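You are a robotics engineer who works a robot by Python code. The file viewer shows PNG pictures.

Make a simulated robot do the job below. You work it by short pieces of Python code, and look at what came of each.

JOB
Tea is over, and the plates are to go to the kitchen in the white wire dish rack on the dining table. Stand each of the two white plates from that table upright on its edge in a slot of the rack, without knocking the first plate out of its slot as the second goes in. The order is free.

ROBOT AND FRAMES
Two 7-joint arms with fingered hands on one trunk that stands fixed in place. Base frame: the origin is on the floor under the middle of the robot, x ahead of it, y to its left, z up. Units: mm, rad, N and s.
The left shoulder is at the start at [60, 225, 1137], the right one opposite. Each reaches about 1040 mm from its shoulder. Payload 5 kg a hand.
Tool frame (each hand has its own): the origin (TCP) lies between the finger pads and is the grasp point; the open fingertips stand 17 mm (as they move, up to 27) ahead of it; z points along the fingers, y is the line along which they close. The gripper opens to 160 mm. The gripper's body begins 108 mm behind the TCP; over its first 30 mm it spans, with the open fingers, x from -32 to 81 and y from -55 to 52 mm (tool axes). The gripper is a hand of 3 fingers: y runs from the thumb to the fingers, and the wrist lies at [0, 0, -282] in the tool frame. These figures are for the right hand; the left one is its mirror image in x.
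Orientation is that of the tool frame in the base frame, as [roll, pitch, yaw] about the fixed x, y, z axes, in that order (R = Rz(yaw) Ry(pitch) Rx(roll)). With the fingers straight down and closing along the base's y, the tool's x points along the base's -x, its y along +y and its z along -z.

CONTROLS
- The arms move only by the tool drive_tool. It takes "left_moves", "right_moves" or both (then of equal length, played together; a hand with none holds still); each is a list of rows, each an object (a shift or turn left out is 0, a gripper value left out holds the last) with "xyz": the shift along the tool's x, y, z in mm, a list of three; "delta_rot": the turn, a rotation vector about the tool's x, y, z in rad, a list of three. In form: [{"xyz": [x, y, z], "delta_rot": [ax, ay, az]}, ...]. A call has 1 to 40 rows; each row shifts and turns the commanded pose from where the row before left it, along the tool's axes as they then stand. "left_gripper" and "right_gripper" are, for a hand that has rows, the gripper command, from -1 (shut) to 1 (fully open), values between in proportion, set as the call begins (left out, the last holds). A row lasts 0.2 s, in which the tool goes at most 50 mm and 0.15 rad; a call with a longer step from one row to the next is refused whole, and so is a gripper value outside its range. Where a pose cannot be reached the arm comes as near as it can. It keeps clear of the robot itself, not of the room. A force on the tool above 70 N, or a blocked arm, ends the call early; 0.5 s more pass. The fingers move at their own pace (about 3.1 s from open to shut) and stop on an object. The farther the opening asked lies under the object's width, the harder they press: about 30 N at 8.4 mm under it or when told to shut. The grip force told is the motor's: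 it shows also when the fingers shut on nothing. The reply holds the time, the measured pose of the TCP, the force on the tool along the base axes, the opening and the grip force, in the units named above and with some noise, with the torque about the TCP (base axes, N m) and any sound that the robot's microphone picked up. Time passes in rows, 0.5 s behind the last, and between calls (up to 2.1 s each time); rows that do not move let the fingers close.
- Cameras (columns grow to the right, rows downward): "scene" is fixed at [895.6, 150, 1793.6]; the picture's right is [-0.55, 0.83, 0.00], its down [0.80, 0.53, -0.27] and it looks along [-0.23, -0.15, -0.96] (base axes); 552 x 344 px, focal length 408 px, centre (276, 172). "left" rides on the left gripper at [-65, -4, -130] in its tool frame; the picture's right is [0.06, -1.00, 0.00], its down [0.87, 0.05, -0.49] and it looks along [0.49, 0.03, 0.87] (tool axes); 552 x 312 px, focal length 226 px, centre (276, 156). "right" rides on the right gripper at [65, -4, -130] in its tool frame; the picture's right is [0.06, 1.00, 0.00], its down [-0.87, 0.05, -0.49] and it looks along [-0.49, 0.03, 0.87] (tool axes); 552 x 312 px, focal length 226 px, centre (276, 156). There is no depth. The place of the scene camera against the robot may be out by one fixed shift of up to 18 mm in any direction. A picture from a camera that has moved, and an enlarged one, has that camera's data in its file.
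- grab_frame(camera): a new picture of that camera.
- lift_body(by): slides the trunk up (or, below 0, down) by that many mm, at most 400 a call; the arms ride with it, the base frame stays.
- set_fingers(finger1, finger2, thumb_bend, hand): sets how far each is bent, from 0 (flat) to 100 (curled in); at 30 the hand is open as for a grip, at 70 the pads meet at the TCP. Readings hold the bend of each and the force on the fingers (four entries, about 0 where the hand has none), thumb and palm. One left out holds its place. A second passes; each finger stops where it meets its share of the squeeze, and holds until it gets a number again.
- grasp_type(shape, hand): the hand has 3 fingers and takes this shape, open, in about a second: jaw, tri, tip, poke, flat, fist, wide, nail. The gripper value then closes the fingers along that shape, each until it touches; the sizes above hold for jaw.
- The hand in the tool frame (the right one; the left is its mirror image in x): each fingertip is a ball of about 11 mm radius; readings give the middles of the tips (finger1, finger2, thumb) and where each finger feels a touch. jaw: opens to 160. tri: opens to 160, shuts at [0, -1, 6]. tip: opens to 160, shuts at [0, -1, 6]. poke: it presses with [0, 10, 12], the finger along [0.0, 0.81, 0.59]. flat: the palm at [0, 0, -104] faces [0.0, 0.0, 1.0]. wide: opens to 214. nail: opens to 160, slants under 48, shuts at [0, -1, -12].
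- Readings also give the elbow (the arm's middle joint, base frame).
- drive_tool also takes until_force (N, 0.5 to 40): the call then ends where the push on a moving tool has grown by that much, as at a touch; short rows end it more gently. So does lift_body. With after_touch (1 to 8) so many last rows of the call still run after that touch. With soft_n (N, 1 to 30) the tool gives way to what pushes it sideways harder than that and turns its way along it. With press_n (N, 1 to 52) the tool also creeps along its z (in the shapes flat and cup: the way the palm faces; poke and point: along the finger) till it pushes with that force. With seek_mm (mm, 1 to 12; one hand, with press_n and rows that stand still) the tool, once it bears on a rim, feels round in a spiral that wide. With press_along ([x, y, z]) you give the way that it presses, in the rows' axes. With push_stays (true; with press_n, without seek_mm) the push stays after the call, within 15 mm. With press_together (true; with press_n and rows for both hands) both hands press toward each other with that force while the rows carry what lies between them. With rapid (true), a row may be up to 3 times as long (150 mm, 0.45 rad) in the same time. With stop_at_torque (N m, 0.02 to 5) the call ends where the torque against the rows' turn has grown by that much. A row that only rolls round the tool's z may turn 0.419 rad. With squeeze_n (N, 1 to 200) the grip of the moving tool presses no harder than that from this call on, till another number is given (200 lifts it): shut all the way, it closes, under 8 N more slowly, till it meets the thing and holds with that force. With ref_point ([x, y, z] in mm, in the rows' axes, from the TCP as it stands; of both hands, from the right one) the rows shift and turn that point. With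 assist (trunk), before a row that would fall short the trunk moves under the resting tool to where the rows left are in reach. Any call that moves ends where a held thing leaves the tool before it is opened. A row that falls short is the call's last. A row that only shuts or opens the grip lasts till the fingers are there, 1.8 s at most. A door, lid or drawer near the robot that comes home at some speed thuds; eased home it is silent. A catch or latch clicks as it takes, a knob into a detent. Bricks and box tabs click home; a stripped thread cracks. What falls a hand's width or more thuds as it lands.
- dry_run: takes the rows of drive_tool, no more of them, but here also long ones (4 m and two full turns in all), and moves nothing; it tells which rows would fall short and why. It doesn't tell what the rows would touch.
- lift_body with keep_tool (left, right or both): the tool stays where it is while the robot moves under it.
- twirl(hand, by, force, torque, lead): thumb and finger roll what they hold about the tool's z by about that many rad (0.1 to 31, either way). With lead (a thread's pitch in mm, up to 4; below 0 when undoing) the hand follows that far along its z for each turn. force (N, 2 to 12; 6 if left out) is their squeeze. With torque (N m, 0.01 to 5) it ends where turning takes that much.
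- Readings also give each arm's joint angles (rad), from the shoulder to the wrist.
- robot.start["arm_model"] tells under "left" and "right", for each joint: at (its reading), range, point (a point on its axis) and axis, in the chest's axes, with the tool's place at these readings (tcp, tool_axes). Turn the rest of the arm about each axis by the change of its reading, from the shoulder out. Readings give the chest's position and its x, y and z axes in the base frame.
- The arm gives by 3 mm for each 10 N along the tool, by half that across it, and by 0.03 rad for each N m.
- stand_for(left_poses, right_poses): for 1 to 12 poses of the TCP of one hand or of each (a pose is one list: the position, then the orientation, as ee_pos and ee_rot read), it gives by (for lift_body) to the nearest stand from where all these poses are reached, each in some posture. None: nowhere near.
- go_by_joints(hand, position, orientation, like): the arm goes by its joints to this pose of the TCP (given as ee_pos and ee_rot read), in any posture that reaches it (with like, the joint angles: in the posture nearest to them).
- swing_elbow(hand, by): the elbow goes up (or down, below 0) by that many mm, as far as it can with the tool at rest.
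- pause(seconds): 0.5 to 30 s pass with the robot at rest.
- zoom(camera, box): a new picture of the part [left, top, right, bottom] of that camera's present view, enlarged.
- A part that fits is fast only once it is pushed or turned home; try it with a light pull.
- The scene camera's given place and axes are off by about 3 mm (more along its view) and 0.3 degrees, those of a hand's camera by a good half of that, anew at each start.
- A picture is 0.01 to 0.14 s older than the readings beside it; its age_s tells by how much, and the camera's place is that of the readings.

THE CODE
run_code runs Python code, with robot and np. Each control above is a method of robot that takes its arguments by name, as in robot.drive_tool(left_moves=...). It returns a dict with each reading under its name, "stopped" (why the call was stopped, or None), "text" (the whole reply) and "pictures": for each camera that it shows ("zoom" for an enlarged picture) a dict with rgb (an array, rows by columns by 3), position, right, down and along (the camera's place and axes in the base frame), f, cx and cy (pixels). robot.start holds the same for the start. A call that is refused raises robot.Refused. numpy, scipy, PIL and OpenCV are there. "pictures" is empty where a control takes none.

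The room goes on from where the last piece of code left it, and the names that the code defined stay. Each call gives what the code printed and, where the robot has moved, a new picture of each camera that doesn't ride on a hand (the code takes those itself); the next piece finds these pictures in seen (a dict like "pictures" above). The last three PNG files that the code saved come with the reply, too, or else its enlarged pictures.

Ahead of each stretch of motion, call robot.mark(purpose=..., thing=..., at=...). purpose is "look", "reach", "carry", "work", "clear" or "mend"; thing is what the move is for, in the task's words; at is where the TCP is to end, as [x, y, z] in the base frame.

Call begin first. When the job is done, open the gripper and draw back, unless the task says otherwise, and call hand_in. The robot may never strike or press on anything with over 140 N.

Request:
begin()

```text
The code runs in /workdir/runs/start0.
time_s: 0.0
left_ee_pos: [552.9, 267.6, 1033.5]
left_ee_rot: [-3.141, 0.0, -3.141]
left_contact_force: [-0.3, -0.4, -0.4]
left_wrist_torque: [0.04, 0.0, 0.01]
left_width: 159.9
left_finger_force: 0.1
left_shape: jaw
left_bend: [30.0, 30.0, 30.0]
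left_finger forces: [0.1, 0.0, 0.1, 0.0, 0.0, 0.0]
left_fingertips: [[-15.5, 91.2, 5.7], [15.0, 90.5, 6.6], [0.3, -92.0, 5.3]]
left_joint angles: [-0.059, 0.377, -0.024, 1.824, -0.73, 1.166, 1.525]
left_elbow: [244.7, 336.7, 1476.8]
right_ee_pos: [613.4, -295.2, 1042.1]
right_ee_rot: [3.14, 0.001, -3.141]
right_contact_force: [0.0, -0.8, -0.7]
right_wrist_torque: [0.0, 0.04, 0.0]
right_width: 160.0
right_finger_force: 0.1
right_shape: jaw
right_bend: [30.0, 30.0, 30.0]
right_finger forces: [0.0, 0.1, 0.0, 0.1, 0.0, 0.1]
right_fingertips: [[14.6, 90.4, 7.4], [-15.3, 90.1, 6.8], [0.1, -92.3, 5.6]]
right_joint angles: [0.047, 0.496, 0.061, 1.574, -0.792, 1.312, -1.733]
right_elbow: [285.4, -348.6, 1448.1]
trunk travel left (down, up): [-525.0, 65.0]
chest position: [0.2, -0.4, 1136.5]
chest axes: [[1.0, 0.0, -0.0001], [0.0, 1.0, 0.0], [0.0001, 0.0, 1.0]]
at 0 s; pictures: scene
```

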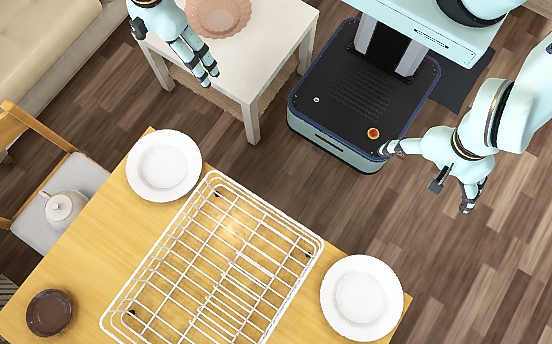

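```python
from PIL import Image
import json
print(robot.start.keys())
print(robot.start['arm_model'])
def save(p,name,scale=1):
    im=Image.fromarray(np.asarray(p['rgb']).astype(np.uint8))
    if scale!=1: im=im.resize((int(im.width*scale),int(im.height*scale)),Image.LANCZOS)
    im.save(name)
def info(p): return {k:(np.round(v,4).tolist() if k!='rgb' else np.shape(v)) for k,v in p.items() if not isinstance(v,str)}
S0=robot.grab_frame(camera='scene')['pictures']['scene']
L0=robot.grab_frame(camera='left')['pictures']['left']
R0=robot.grab_frame(camera='right')['pictures']['right']
for p in (S0,L0,R0): print(info(p))
save(S0,'s0.png',2);save(L0,'l0.png',2);save(R0,'r0.png',2)
```

```text
dict_keys(['stopped', 'text', 'time_s', 'left_ee_pos', 'left_ee_rot', 'left_contact_force', 'left_wrist_torque', 'left_width', 'left_finger_force', 'left_shape', 'left_bend', 'left_finger forces', 'left_fingertips', 'left_joint angles', 'left_elbow', 'right_ee_pos', 'right_ee_rot', 'right_contact_force', 'right_wrist_torque', 'right_width', 'right_finger_force', 'right_shape', 'right_bend', 'right_finger forces', 'right_fingertips', 'right_joint angles', 'right_elbow', 'trunk travel left (down, up)', 'chest position', 'chest axes', 'pictures', 'arm_model'])
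{'left': {'at': [-0.05986, 0.37734, -0.02391, 1.82422, -0.72902, 1.16623, 1.52507], 'range': [[-2.25147, 2.25147], [-1.46608, 2.05949], [-2.56563, 2.56563], [0.03491, 2.56563], [-2.86234, 2.86234], [-2.86234, 2.86234], [-3.00197, 3.00197]], 'point': [[59.9, 166.3, -160.3], [59.9, 224.8, 0.1], [104.2, 260.7, 106.2], [243.8, 338.4, 340.9], [358.0, 322.6, 309.1], [551.9, 268.3, 178.1], [551.9, 268.3, 108.1]], 'axis': [[-0.0001, 0.3429, 0.9394], [0.0599, 0.9377, -0.3423], [-0.3678, -0.298, -0.8809], [0.0377, 0.9417, -0.3343], [-0.8073, 0.2259, 0.5452], [-0.0397, 0.865, 0.5002], [-0.0001, 0.0, 1.0]], 'slides': [False, False, False, False, False, False, False], 'tcp': [552.0, 268.3, -103.6], 'tool_axes': [[-1.0, -0.0001, -0.0001], [-0.0001, 1.0, 0.0], [0.0001, 0.0, -1.0]]}, 'right': {'at': [0.04695, 0.49532, 0.06161, 1.57429, -0.7929, 1.31249, -1.73276], 'range': [[-2.25147, 2.25147], [-1.46608, 2.05949], [-2.56563, 2.56563], [0.03491, 2.56563], [-2.86234, 2.86234], [-2.86234, 2.86234], [-3.00197, 3.00197]], 'point': [[59.9, -166.3, -160.3], [59.9, -224.8, 0.1], [117.1, -263.7, 98.8], [284.8, -347.3, 311.9], [402.7, -339.2, 293.8], [613.8, -295.2, 187.8], [613.8, -295.2, 117.8]], 'axis': [[0.0001, 0.3429, -0.9394], [0.0468, 0.9383, 0.3425], [0.4747, -0.3226, 0.8189], [-0.0074, 0.9289, 0.3703], [0.8785, 0.183, -0.4414], [0.1401, 0.8546, -0.5], [0.0003, 0.0001, -1.0]], 'slides': [False, False, False, False, False, False, False], 'tcp': [613.9, -295.2, -94.0], 'tool_axes': [[-1.0, 0.0004, -0.0003], [0.0004, 1.0, 0.0001], [0.0003, 0.0001, -1.0]]}}
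{'position': [895.6, 150.0, 1793.6], 'right': [-0.5521, 0.8338, 0.0], 'down': [0.8019, 0.531, -0.2738], 'along': [-0.2283, -0.1512, -0.9618], 'f': 408.3, 'cx': 276.0, 'cy': 172.0, 'age_s': 0.055, 'rgb': (344, 552, 3)}
{'position': [617.4, 264.6, 1162.5], 'right': [-0.0618, -0.9981, -0.0006], 'down': [-0.8687, 0.0535, 0.4926], 'along': [-0.4915, 0.031, -0.8703], 'f': 226.4, 'cx': 276.0, 'cy': 156.0, 'age_s': 0.043, 'rgb': (312, 552, 3)}
{'position': [548.3, -298.7, 1172.5], 'right': [-0.0626, 0.9981, 0.0015], 'down': [0.8701, 0.0538, 0.4899], 'along': [0.4889, 0.0319, -0.8717], 'f': 226.4, 'cx': 276.0, 'cy': 156.0, 'age_s': 0.045, 'rgb': (312, 552, 3)}
at 0 s; pictures: s0.png, l0.png, r0.png
```

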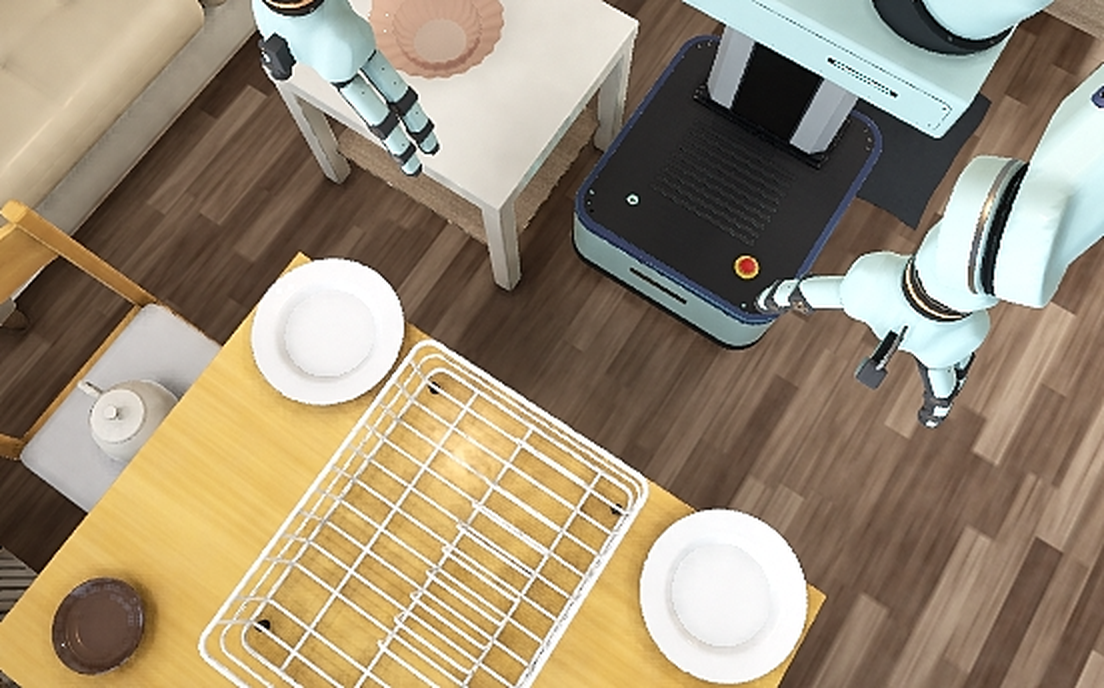

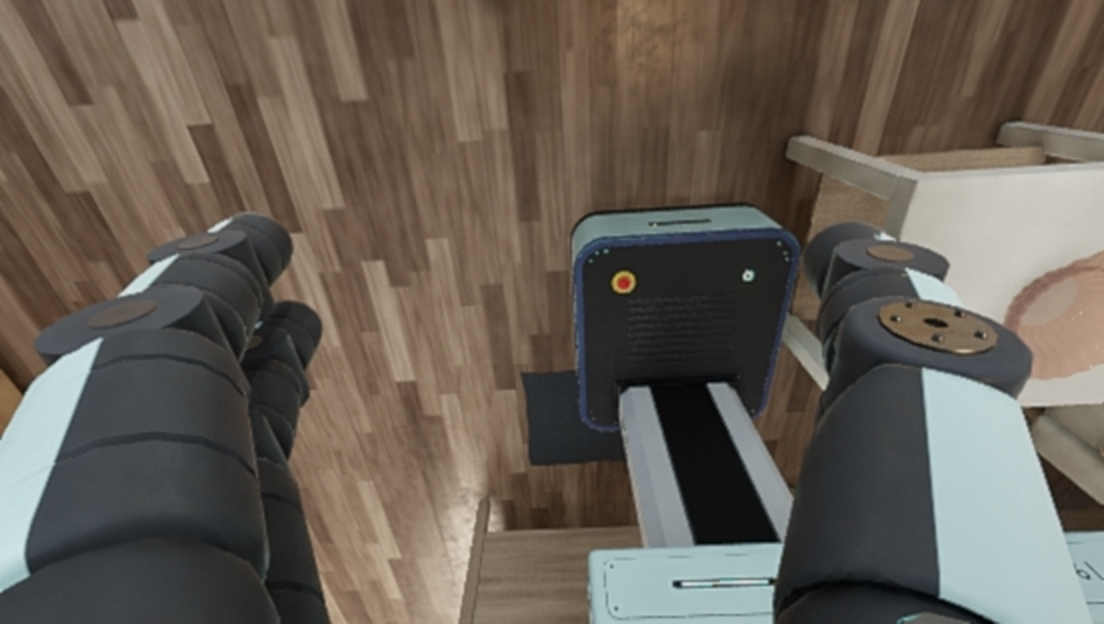

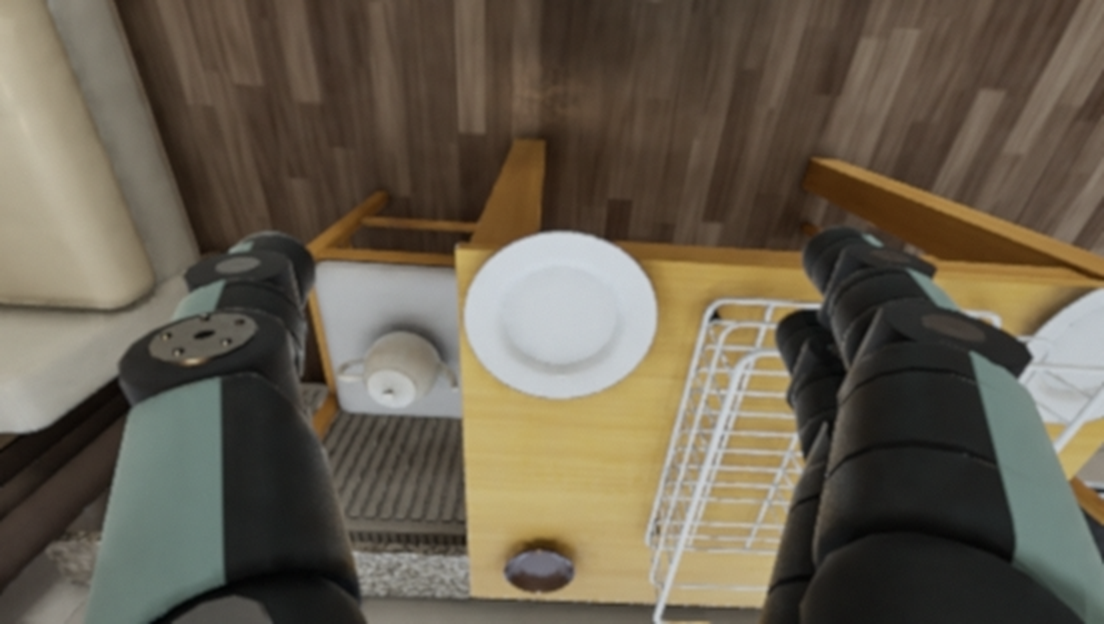

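```python
def zoom(cam,box,name=None,scale=1):
    p=robot.zoom(camera=cam,box=box)['pictures']['zoom']
    if name: save(p,name,scale)
    return p
Z1=zoom('scene',[90,160,340,344],'z1.png',2)
Z2=zoom('scene',[115,120,215,210],'z2.png',2)
Z3=zoom('scene',[310,245,420,344],'z3.png',2)
for p in (Z1,Z2,Z3): print(info(p))
```

```text
{'position': [895.6, 150.0, 1793.6], 'right': [-0.5521, 0.8338, 0.0], 'down': [0.8019, 0.531, -0.2738], 'along': [-0.2283, -0.1512, -0.9618], 'f': 763.4, 'cx': 390.0, 'cy': 22.4, 'age_s': 0.055, 'rgb': (344, 552, 3)}
{'position': [895.6, 150.0, 1793.6], 'right': [-0.5521, 0.8338, 0.0], 'down': [0.8019, 0.531, -0.2738], 'along': [-0.2283, -0.1512, -0.9618], 'f': 1560.7, 'cx': 700.3, 'cy': 198.8, 'age_s': 0.055, 'rgb': (344, 552, 3)}
{'position': [895.6, 150.0, 1793.6], 'right': [-0.5521, 0.8338, 0.0], 'down': [0.8019, 0.531, -0.2738], 'along': [-0.2283, -0.1512, -0.9618], 'f': 1418.9, 'cx': -33.3, 'cy': -253.7, 'age_s': 0.055, 'rgb': (344, 552, 3)}
at 0 s; pictures: z1.png, z2.png, z3.png
```

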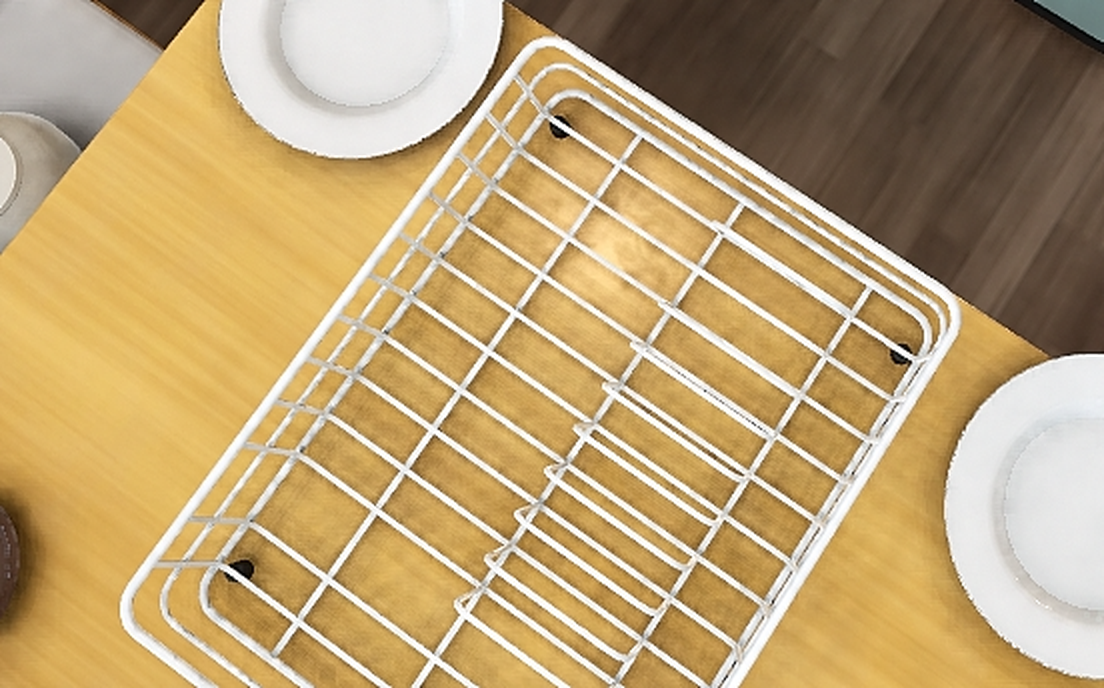

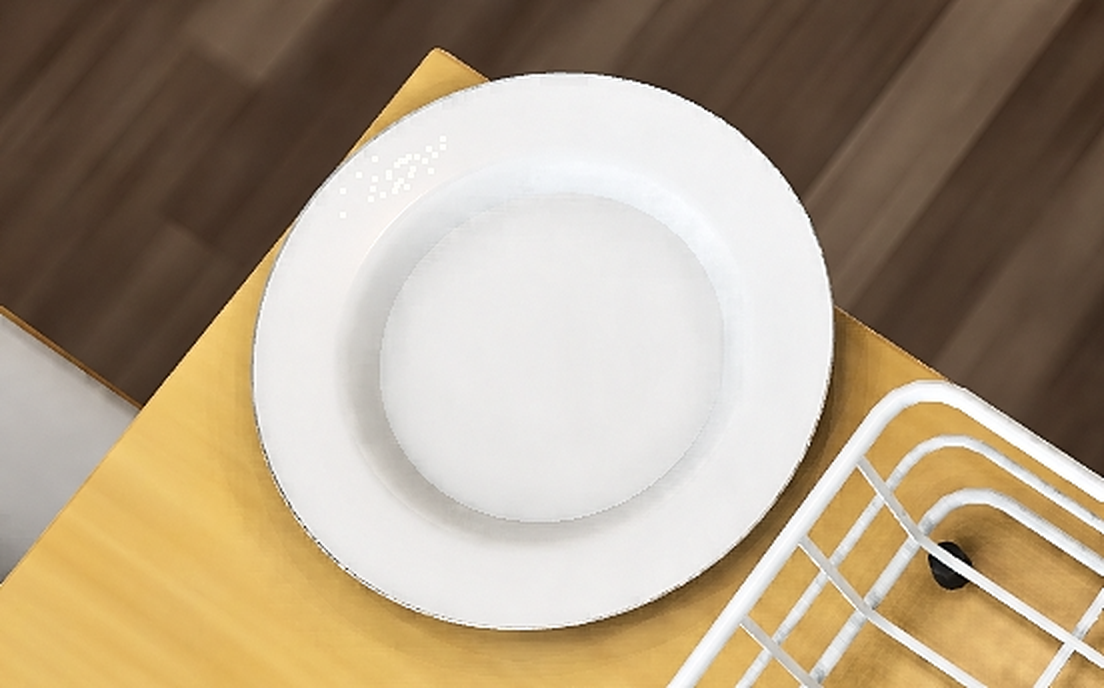

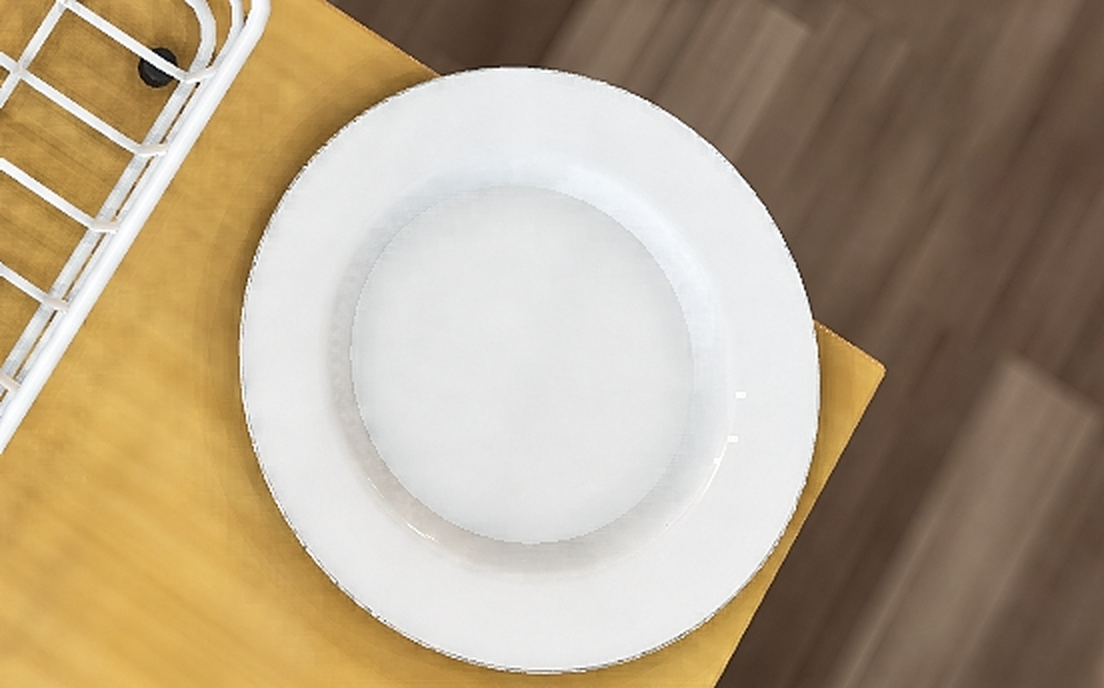

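```python
Z4=zoom('right',[220,100,345,210],'z4.png',2)
Z5=zoom('right',[310,135,430,312],'z5.png',2)
Z6=zoom('scene',[180,235,300,344],'z6.png',2)
for p in (Z4,Z5,Z6): print(info(p))
```

```text
{'position': [548.3, -298.7, 1172.5], 'right': [-0.0626, 0.9981, 0.0015], 'down': [0.8701, 0.0538, 0.4899], 'along': [0.4889, 0.0319, -0.8717], 'f': 642.1, 'cx': 257.6, 'cy': 158.8, 'age_s': 0.045, 'rgb': (312, 552, 3)}
{'position': [548.3, -298.7, 1172.5], 'right': [-0.0626, 0.9981, 0.0015], 'down': [0.8701, 0.0538, 0.4899], 'along': [0.4889, 0.0319, -0.8717], 'f': 399.0, 'cx': 110.3, 'cy': 37.0, 'age_s': 0.045, 'rgb': (312, 552, 3)}
{'position': [895.6, 150.0, 1793.6], 'right': [-0.5521, 0.8338, 0.0], 'down': [0.8019, 0.531, -0.2738], 'along': [-0.2283, -0.1512, -0.9618], 'f': 1288.7, 'cx': 389.6, 'cy': -198.8, 'age_s': 0.055, 'rgb': (344, 552, 3)}
at 0 s; pictures: z4.png, z5.png, z6.png
```

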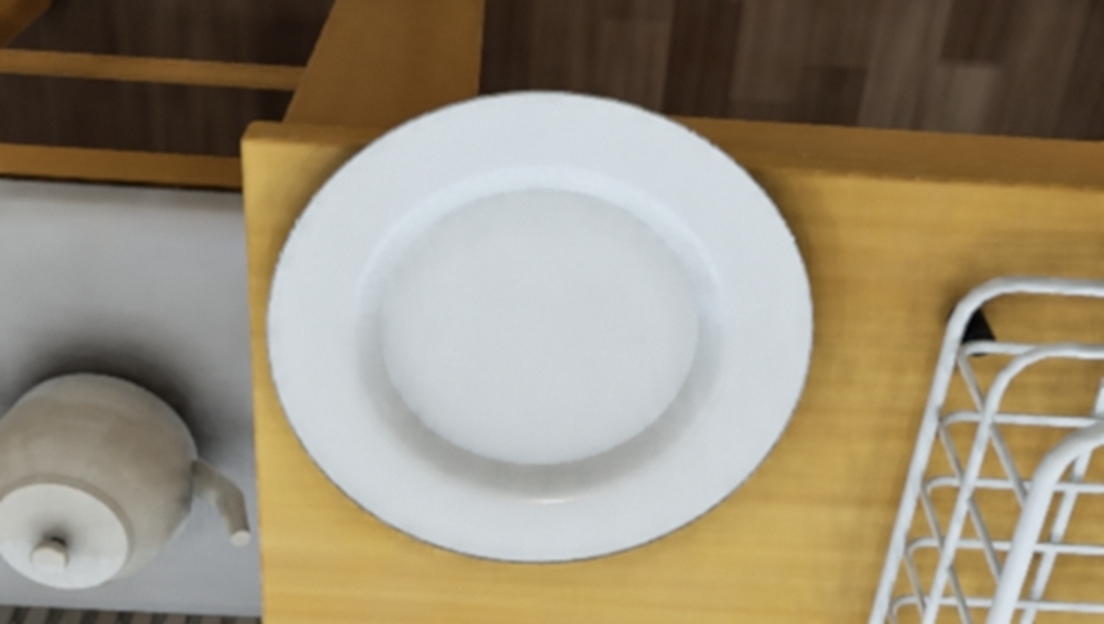

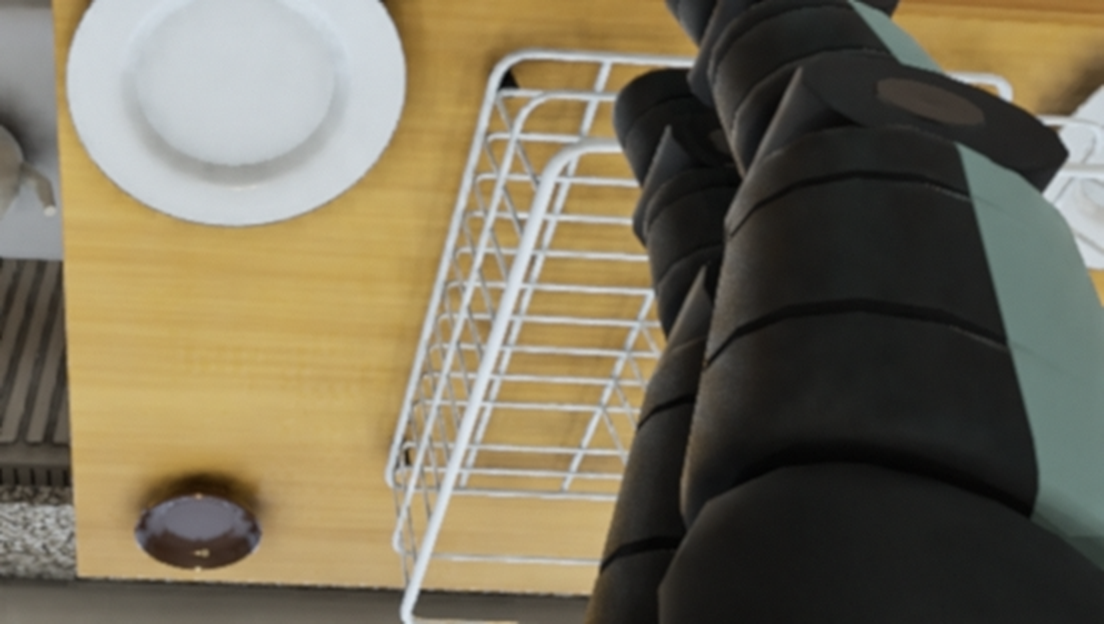

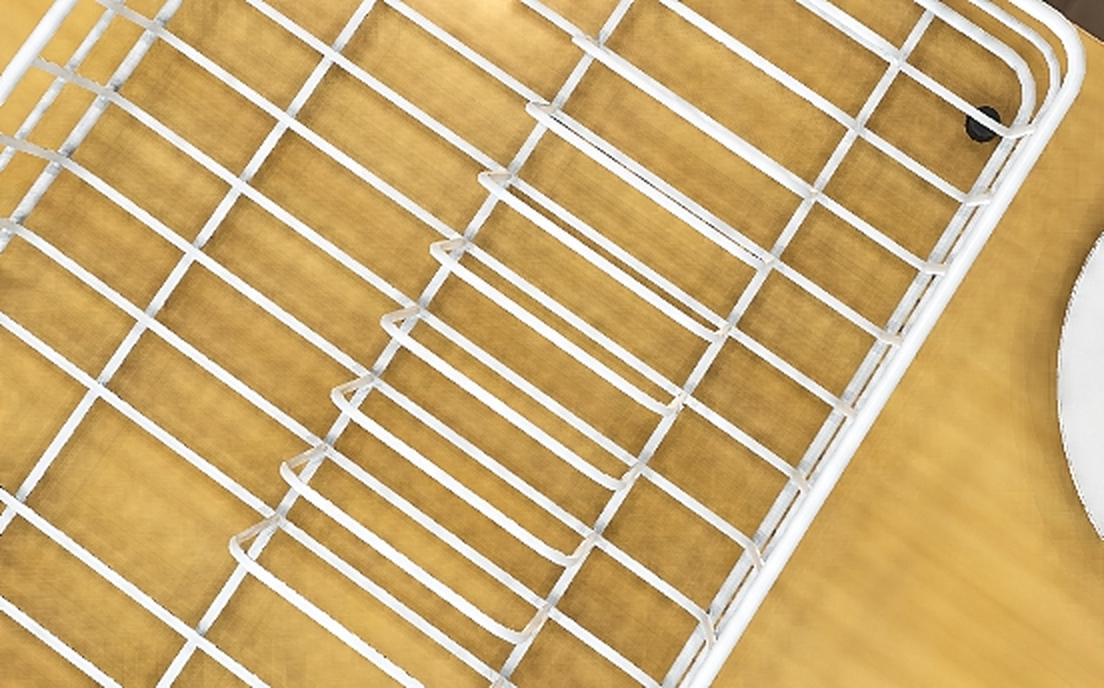

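```python
from scipy.spatial.transform import Rotation as Rot
from scipy.optimize import least_squares
import cv2
np.set_printoptions(precision=2,suppress=True,linewidth=150)
SH=np.zeros(3)
def campos(p):
    c=np.array(p['position'],float)
    if abs(c[2]-1793.6)<1: c=c+SH
    return c
def ray(p,u,v):
    d=np.array(p['along'])+np.array(p['right'])*(u-p['cx'])/p['f']+np.array(p['down'])*(v-p['cy'])/p['f']
    return campos(p),d/np.linalg.norm(d)
def proj(p,X):
    X=np.asarray(X,float)-campos(p)
    z=X@np.array(p['along'])
    return np.stack([p['cx']+p['f']*(X@np.array(p['right']))/z,p['cy']+p['f']*(X@np.array(p['down']))/z],-1)
def onz(p,u,v,z):
    c,d=ray(p,u,v); return c+d*(z-c[2])/d[2]
def tri(*obs):
    A=np.zeros((3,3));b=np.zeros(3);rs=[]
    for p,u,v in obs:
        c,d=ray(p,u,v);M=np.eye(3)-np.outer(d,d);A+=M;b+=M@c;rs.append((c,M))
    X=np.linalg.solve(A,b)
    return X,[round(float(np.linalg.norm(M@(X-c))),1) for c,M in rs]
print('corner',tri((Z2,437/2,47/2),(Z4,243/2,139/2)))
print('plate floor c',tri((Z2,552/2,357/2),(Z4,540/2,330/2)))
print('foot',tri((Z2,950/2,566/2),(Z4,978/2,330/2)))
print('foot far',tri((Z1,240/2,571/2),(Z5,405/2,457/2)))
st=robot.start
for h in('left','right'):
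    R=Rot.from_euler('xyz',st[h+'_ee_rot']).as_matrix()
    for t in st[h+'_fingertips']:
        X=np.array(st[h+'_ee_pos'])+R@np.array(t);print(h,X,proj(S0,X))
Z7=zoom('scene',[175,45,245,100],'z7.png',2)
Z8=zoom('scene',[365,125,435,170],'z8.png',2)
Z9=zoom('scene',[435,175,505,225],'z9.png',2)
for Z in (Z7,Z8,Z9):
  for h in('left','right'):
    R=Rot.from_euler('xyz',st[h+'_ee_rot']).as_matrix()
    for t in st[h+'_fingertips']:
        X=np.array(st[h+'_ee_pos'])+R@np.array(t);q=proj(Z,X)*2
        if 0<q[0]<1104 and 0<q[1]<688: print(h,q, 'r',11*Z['f']*2/((X-campos(Z))@np.array(Z['along'])))
```

```text
corner (array([ 727.03, -385.83,  730.18]), [1.0, 1.0])
plate floor c (array([ 797.57, -273.33,  737.78]), [0.7, 0.7])
foot (array([ 781.61, -108.42,  749.38]), [1.9, 1.9])
foot far (array([1135.14, -108.99,  753.95]), [0.0, 0.0])
left [ 568.35  358.81 1027.75] [461.78 202.45]
left [ 537.85  358.09 1026.85] [468.32 189.39]
left [ 552.65  175.6  1028.25] [382.13 145.87]
right [ 598.75 -204.8  1034.83] [212.71  67.1 ]
right [ 628.65 -205.08 1035.46] [204.06  77.63]
right [ 613.36 -387.49 1036.35] [139.44  29.8 ]
right [585.86 276.33] r 66.00768448235196
right [477.58 408.02] r 66.585663496892
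left [278.95 319.12] r 84.72567692149168
left [439.05 377.75] r 79.2631801209087
left [529.13 198.11] r 78.46449363086626
at 0 s; pictures: z7.png, z8.png, z9.png
```

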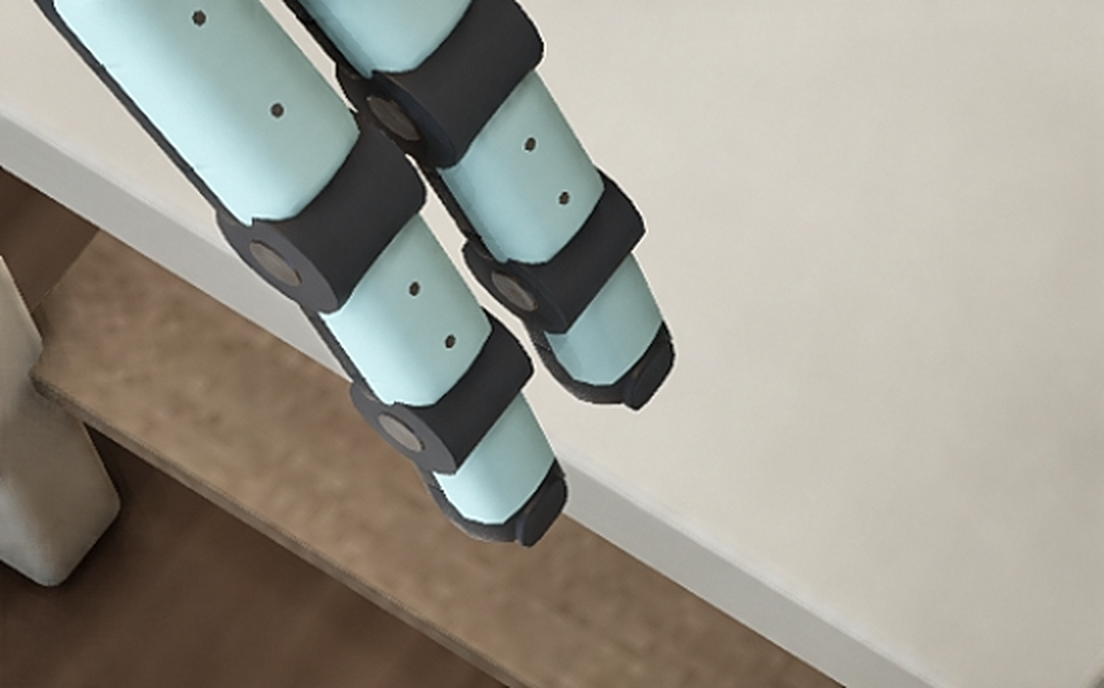

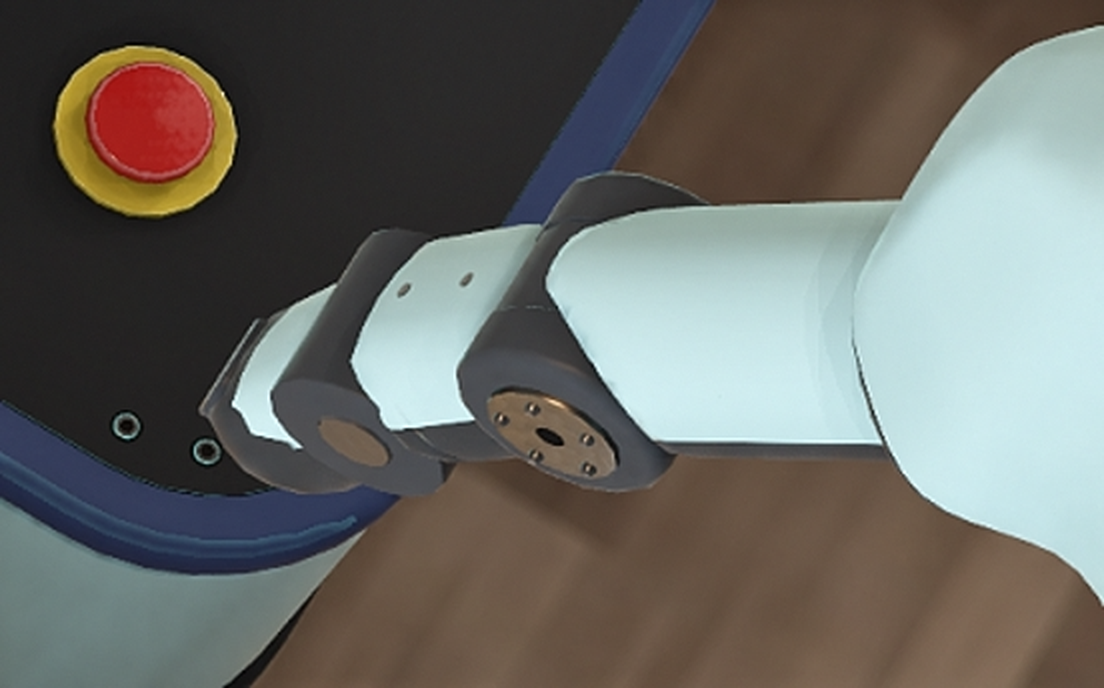

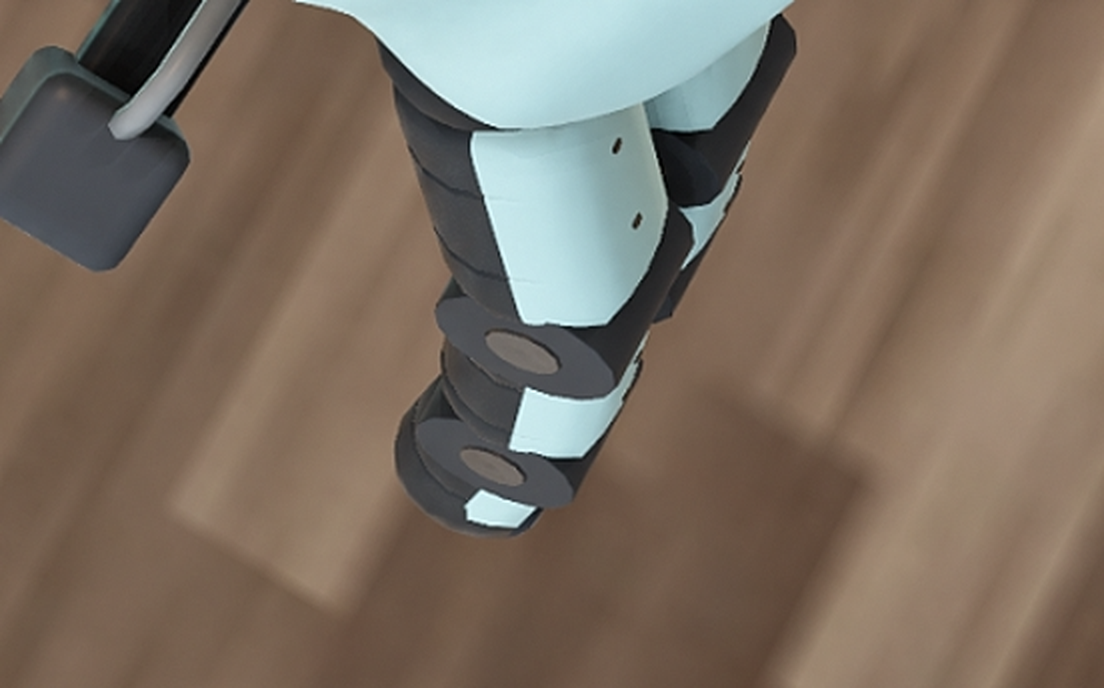

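```python
tips=[(Z7,[598.75,-204.8,1034.83],(608,342)),(Z7,[628.65,-205.08,1035.46],(500,477)),(Z8,[552.65,175.6,1028.25],(305,405)),(Z9,[568.35,358.81,1027.75],(474,459))]
def res(s):
    global SH
    SH=s
    return np.concatenate([proj(Z,X)*2-np.array(q) for Z,X,q in tips])
r=least_squares(res,np.zeros(3));SH=r.x;print(SH,r.fun)
print('corner',tri((Z2,437/2,47/2),(Z4,243/2,139/2)))
print('plate floor c',tri((Z2,552/2,357/2),(Z4,540/2,330/2)))
print('foot',tri((Z2,950/2,566/2),(Z4,978/2,330/2)))
print('foot far',tri((Z1,240/2,571/2),(Z5,405/2,457/2)))
def plate_edge(p,c,rmin,rmax,n=90):
    im=np.asarray(p['rgb']).astype(np.float32)
    b=im[...,2]
    pts=[]
    from scipy.ndimage import map_coordinates
    for a in np.linspace(0,2*np.pi,n,endpoint=False):
        rr=np.arange(rmin,rmax,0.25)
        u=c[0]+rr*np.cos(a);v=c[1]+rr*np.sin(a)
        val=map_coordinates(b,[v-0.5,u-0.5],order=1,mode='nearest')
        idx=np.where(val<0.5*(np.median(val[:20])+70))[0]
        if len(idx): pts.append((u[idx[0]],v[idx[0]]))
    return np.array(pts)
E2=plate_edge(Z2,(272,175),120,160);E3=plate_edge(Z3,(265,185),125,165);E4=plate_edge(Z4,(270,163),100,150)
def circ(P):
    r=least_squares(lambda q:np.hypot(P[:,0]-q[0],P[:,1]-q[1])-q[2],[P[:,0].mean(),P[:,1].mean(),100],loss='soft_l1',f_scale=0.5)
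    return r.x,np.median(abs(r.fun))
for z in (730,740,745,750,755,760,765,770):
    print(z,[circ(np.array([onz(p,u,v,z) for u,v in E])) for p,E in ((Z2,E2),(Z4,E4),(Z3,E3))])
```

```text
[-7.22 -9.28  2.05] [-0.58  0.42 -0.81 -2.13  5.1   0.61 -4.29  0.78]
corner (array([ 721.31, -384.6 ,  748.02]), [1.6, 1.6])
plate floor c (array([ 790.49, -275.74,  752.55]), [2.7, 2.7])
foot (array([ 775.1 , -114.6 ,  762.15]), [2.5, 2.5])
foot far (array([1125.06, -114.52,  762.68]), [2.3, 2.3])
730 [(array([ 787.63, -292.75,  103.56]), np.float64(0.24673437112141272)), (array([ 811.53, -271.78,  108.73]), np.float64(0.17605049374254378)), (array([787.76, 330.78, 103.88]), np.float64(0.2171237526016796))]
740 [(array([ 788.58, -288.68,  102.59]), np.float64(0.24446961067243933)), (array([ 805.58, -272.39,  106.27]), np.float64(0.17199371045945355)), (array([788.71, 329.  , 102.9 ]), np.float64(0.21519374283582238))]
745 [(array([ 789.05, -286.65,  102.1 ]), np.float64(0.24333694452467824)), (array([ 802.61, -272.69,  105.04]), np.float64(0.16996709914587882)), (array([789.18, 328.1 , 102.42]), np.float64(0.21422819707957785))]
750 [(array([ 789.52, -284.62,  101.62]), np.float64(0.24220408967000395)), (array([ 799.63, -272.99,  103.81]), np.float64(0.16794167881703004)), (array([789.65, 327.21, 101.93]), np.float64(0.21326227010057863))]
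755 [(array([ 789.99, -282.58,  101.13]), np.float64(0.2410709910131672)), (array([ 796.66, -273.3 ,  102.58]), np.float64(0.16591742860827452)), (array([790.12, 326.32, 101.44]), np.float64(0.2122959780666136))]
760 [(array([ 790.47, -280.55,  100.65]), np.float64(0.23993774633837006)), (array([ 793.69, -273.6 ,  101.36]), np.float64(0.16389435073627823)), (array([790.6 , 325.43, 100.95]), np.float64(0.21132931427559498))]
765 [(array([ 790.94, -278.52,  100.16]), np.float64(0.23880424178413762)), (array([ 790.71, -273.91,  100.13]), np.float64(0.1618724350229641)), (array([791.07, 324.54, 100.47]), np.float64(0.21036227443286748))]
770 [(array([ 791.41, -276.48,   99.67]), np.float64(0.23767056043804757)), (array([ 787.74, -274.21,   98.9 ]), np.float64(0.15985167643476927)), (array([791.54, 323.64,  99.98]), np.float64(0.20939485497413557))]
at 0 s; pictures: none, as the robot has not moved
```

```python
ZA=zoom('scene',[215,235,295,292],'za.png',2)
ZB=zoom('scene',[185,280,275,344],'zb.png',2)
ZC=zoom('scene',[245,195,335,265],'zc.png',2)
```

```text
at 0 s; pictures: za.png, zb.png, zc.png
```

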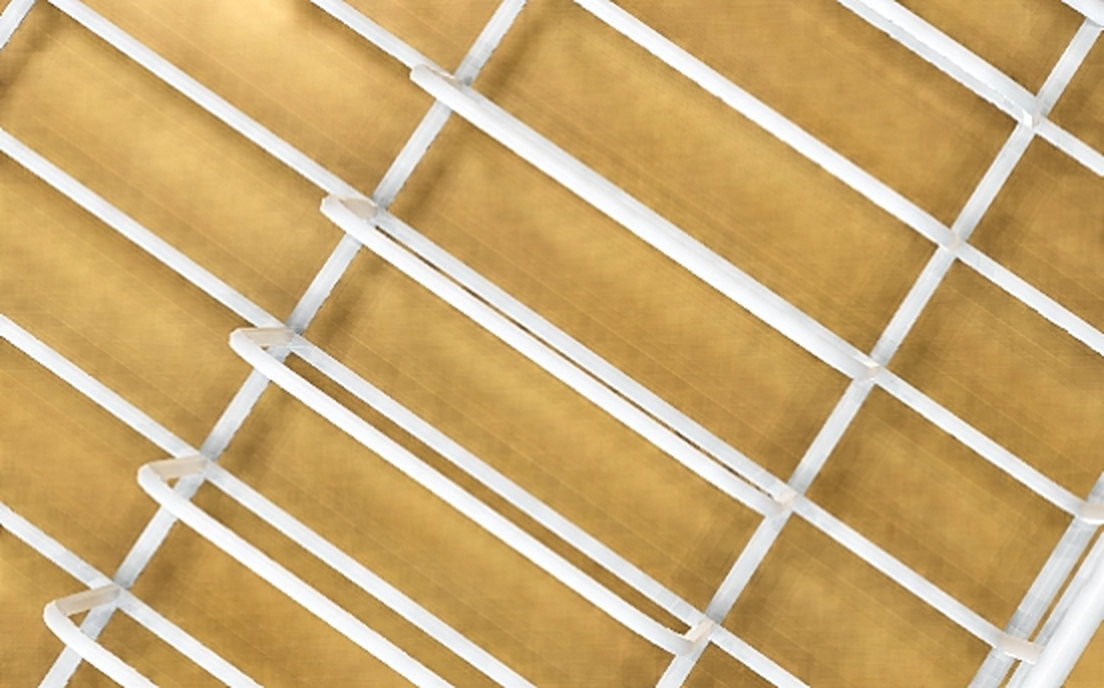

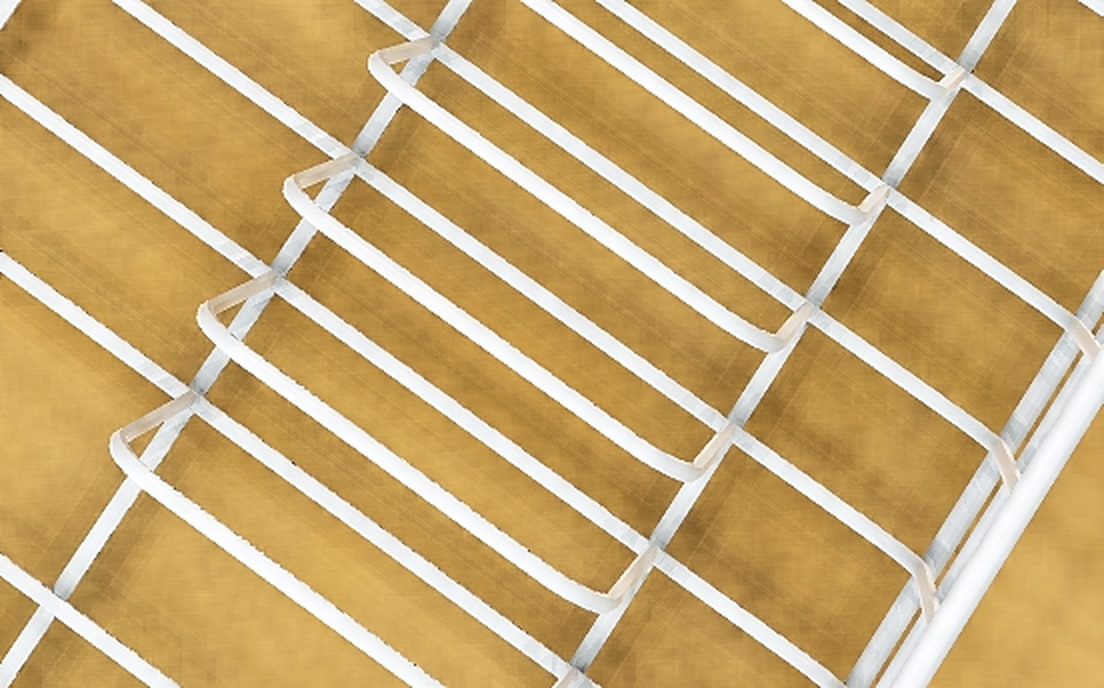

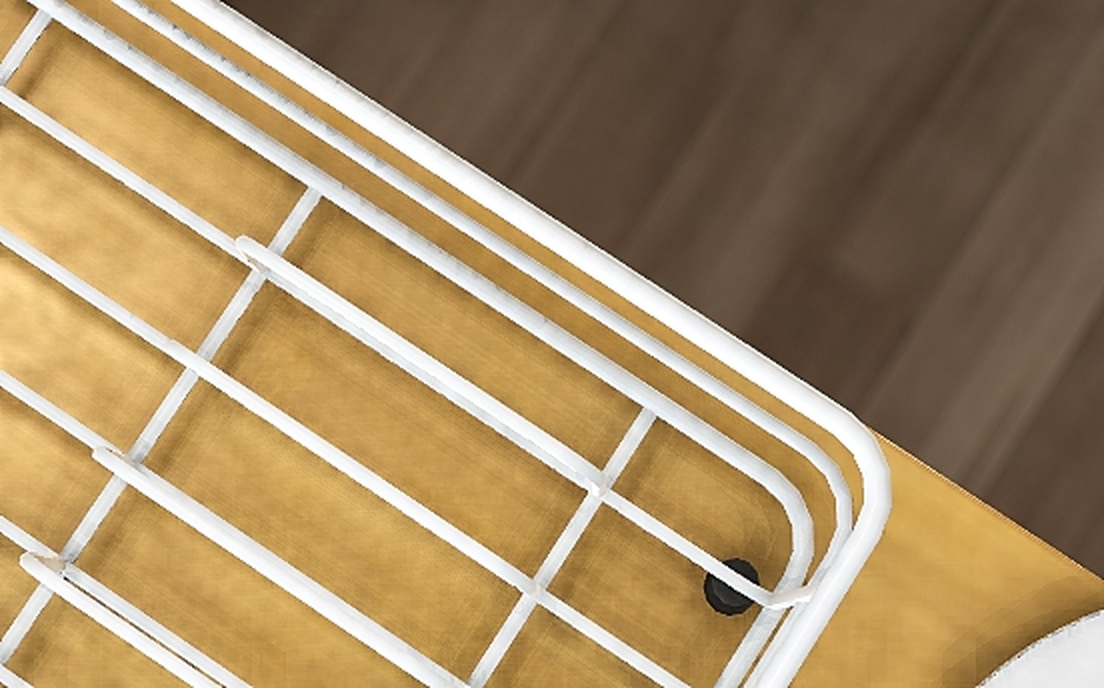

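```python
ZD=zoom('right',[320,140,420,240],'zd.png',2)
ZE=zoom('right',[470,120,552,260],'ze.png',2)
def topview(p,z,x0,x1,y0,y1,s=2.0):
    xs=np.arange(x1,x0,-1/s);ys=np.arange(y1,y0,-1/s)
    X,Y=np.meshgrid(xs,ys,indexing='ij')
    P=np.stack([X,Y,np.full_like(X,z)],-1)
    q=proj(p,P).astype(np.float32)-0.5
    im=cv2.remap(np.asarray(p['rgb']).astype(np.uint8),q[...,0],q[...,1],cv2.INTER_CUBIC)
    for x in range(int(np.ceil(x0/50))*50,x1,50):
        r=int((x1-x)*s);cv2.line(im,(0,r),(12,r),(255,0,0),1);cv2.putText(im,str(x),(14,r+4),0,0.4,(255,0,0),1)
    for y in range(int(np.ceil(y0/50))*50,y1,50):
        c=int((y1-y)*s);cv2.line(im,(c,0),(c,12),(255,0,0),1);cv2.putText(im,str(y),(c-12,24),0,0.4,(255,0,0),1)
    return im
Image.fromarray(topview(Z1,768,700,1200,-200,250)).save('top.png')
```

```text
at 0 s; pictures: zd.png, ze.png, top.png
```

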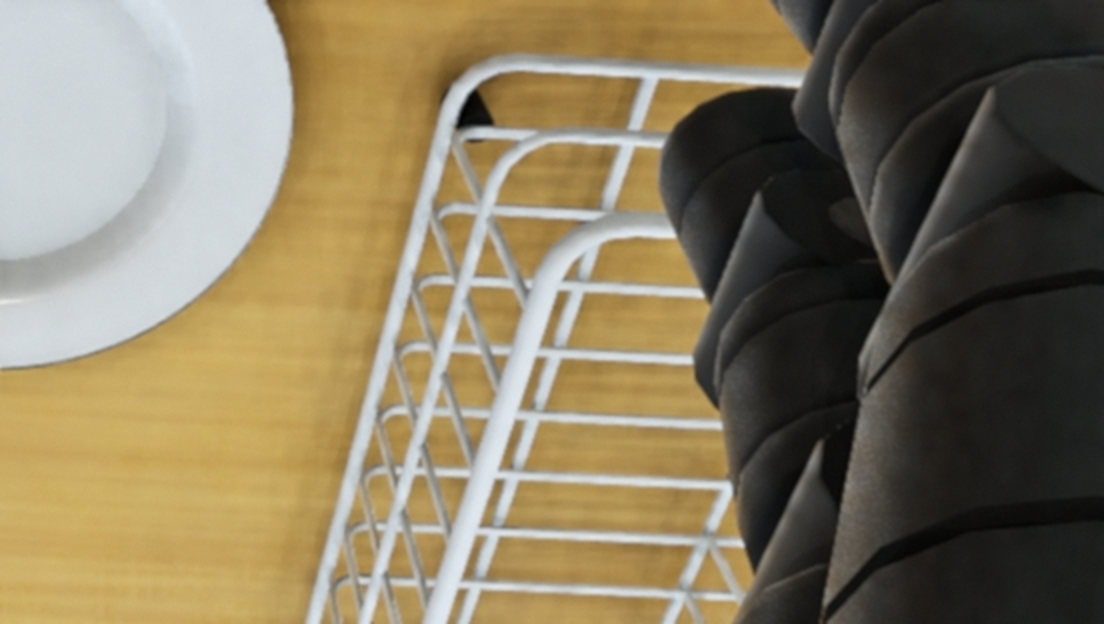

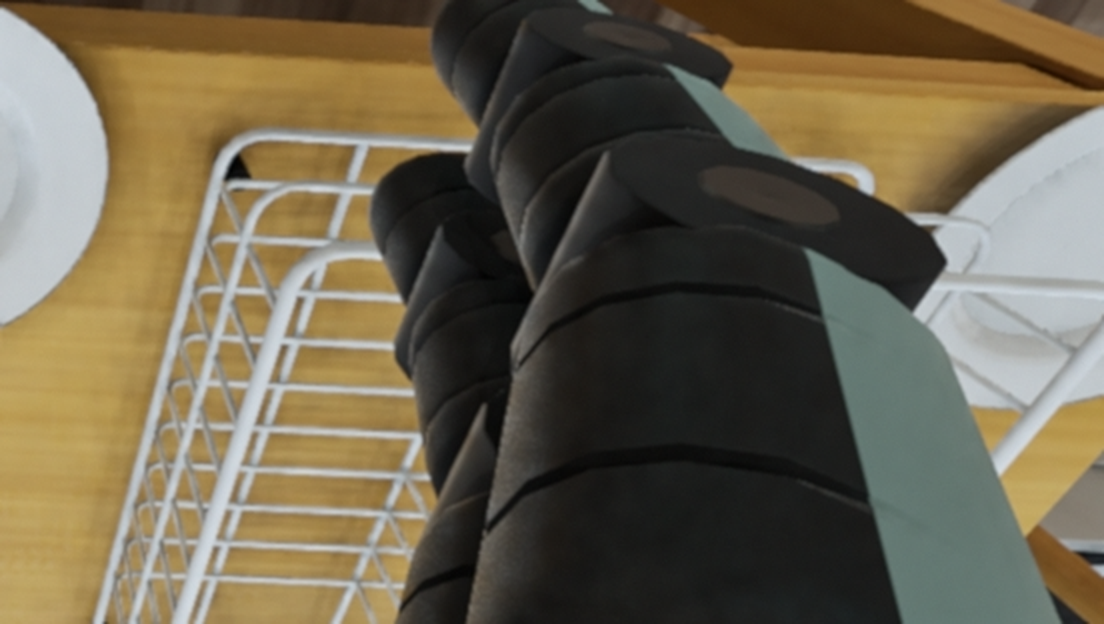

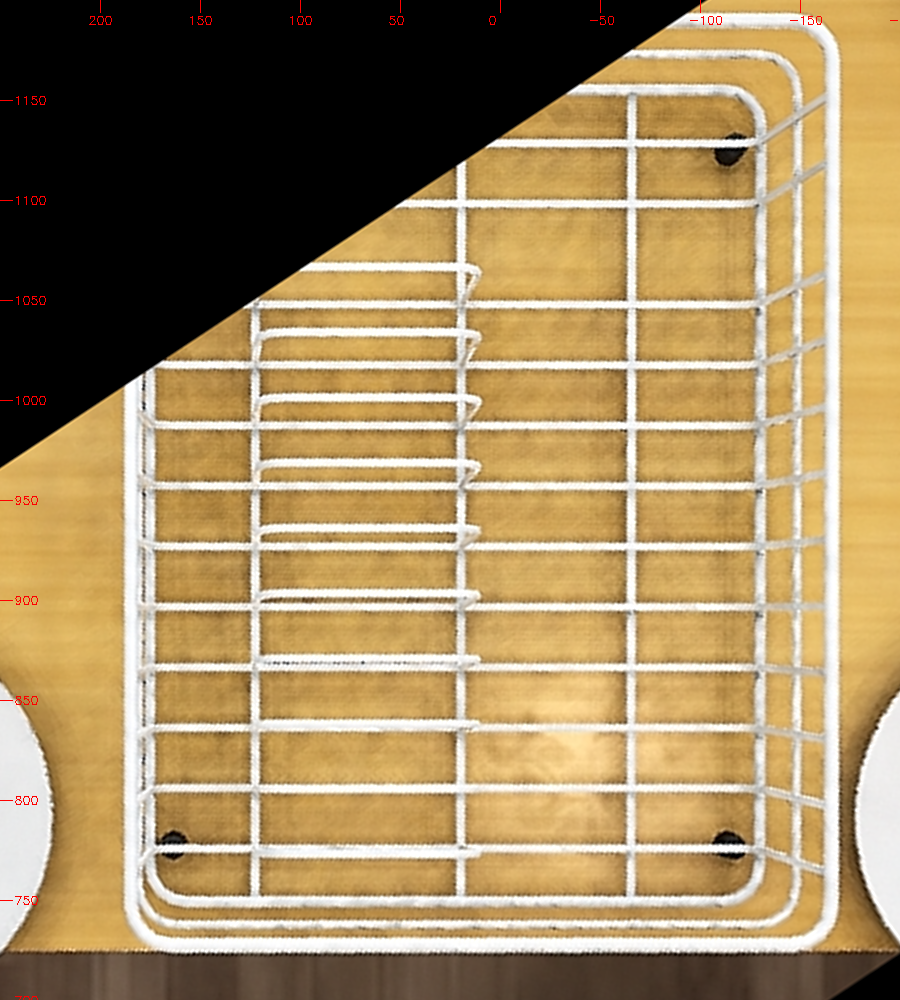

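```python
ZF=zoom('right',[230,112,332,202])
im=np.asarray(ZF['rgb']).astype(float)
g=np.clip((im.mean(2)-140)*3.5,0,255).astype(np.uint8)
Image.fromarray(g).resize((1656,936),Image.BICUBIC).save('zf.png')
print(info(ZF))
# rack points
print('floor wire1 x long wire -65',tri((Z1,622/2,161/2),(ZD,633/2,134/2)))
print('floor wire4 x -65',tri((Z1,542/2,275/2),(ZD,560/2,354/2)))
print('top ring at wire1',tri((Z2,858/2,455/2),(ZD,531/2,310/2)))
print('top ring at wire2',tri((Z2,798/2,536/2),(ZD,505/2,398/2)))
def onplane(p,u,v,P0,n):
    c,d=ray(p,u,v);return c+d*((np.array(P0)-c)@n)/(d@n)
for q in ((550,437),(355,442)):
    print('thumb joint',onplane(Z8,q[0]/2,q[1]/2,[552.9+12,0,0],np.array([1,0,0]))-np.array([552.9,267.6,1033.5]))
for q in ((275,262),(402,430)):
    print('finger joint',onplane(Z7,q[0]/2,q[1]/2,[613.4+15+11.5,0,0],np.array([1,0,0]))-np.array([613.4,-295.2,1042.1]))
for q in ((204,335),(238,265)):
    print('thumb joint handcam',onplane(R0,q[0]/2,q[1]/2,[613.4-13,0,0],np.array([1,0,0]))-np.array([613.4,-295.2,1042.1]))
for q in ((955,330),(885,258)):
    print('finger joint handcam',onplane(R0,q[0]/2,q[1]/2,[613.4-26.5,0,0],np.array([1,0,0]))-np.array([613.4,-295.2,1042.1]))
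```

```text
{'position': [548.3, -298.7, 1172.5], 'right': [-0.0626, 0.9981, 0.0015], 'down': [0.8701, 0.0538, 0.4899], 'along': [0.4889, 0.0319, -0.8717], 'f': 784.8, 'cx': 258.7, 'cy': 152.5, 'age_s': 0.045, 'rgb': (312, 552, 3)}
floor wire1 x long wire -65 (array([772.94, -63.95, 772.07]), [0.9, 0.9])
floor wire4 x -65 (array([865.74, -63.52, 772.35]), [1.3, 1.3])
top ring at wire1 (array([ 774.77, -132.63,  869.3 ]), [1.4, 1.4])
top ring at wire2 (array([ 805.39, -132.37,  869.79]), [1.7, 1.7])
thumb joint [ 12.   -68.64  51.13]
thumb joint [ 12.   -86.13  20.24]
finger joint [26.5  68.67 56.25]
finger joint [26.5  84.57 19.97]
thumb joint handcam [-13.   -69.16  54.39]
thumb joint handcam [-13.   -81.98  21.53]
finger joint handcam [-26.5   72.61  60.19]
finger joint handcam [-26.5   82.96  24.65]
at 0 s; pictures: zf.png
```

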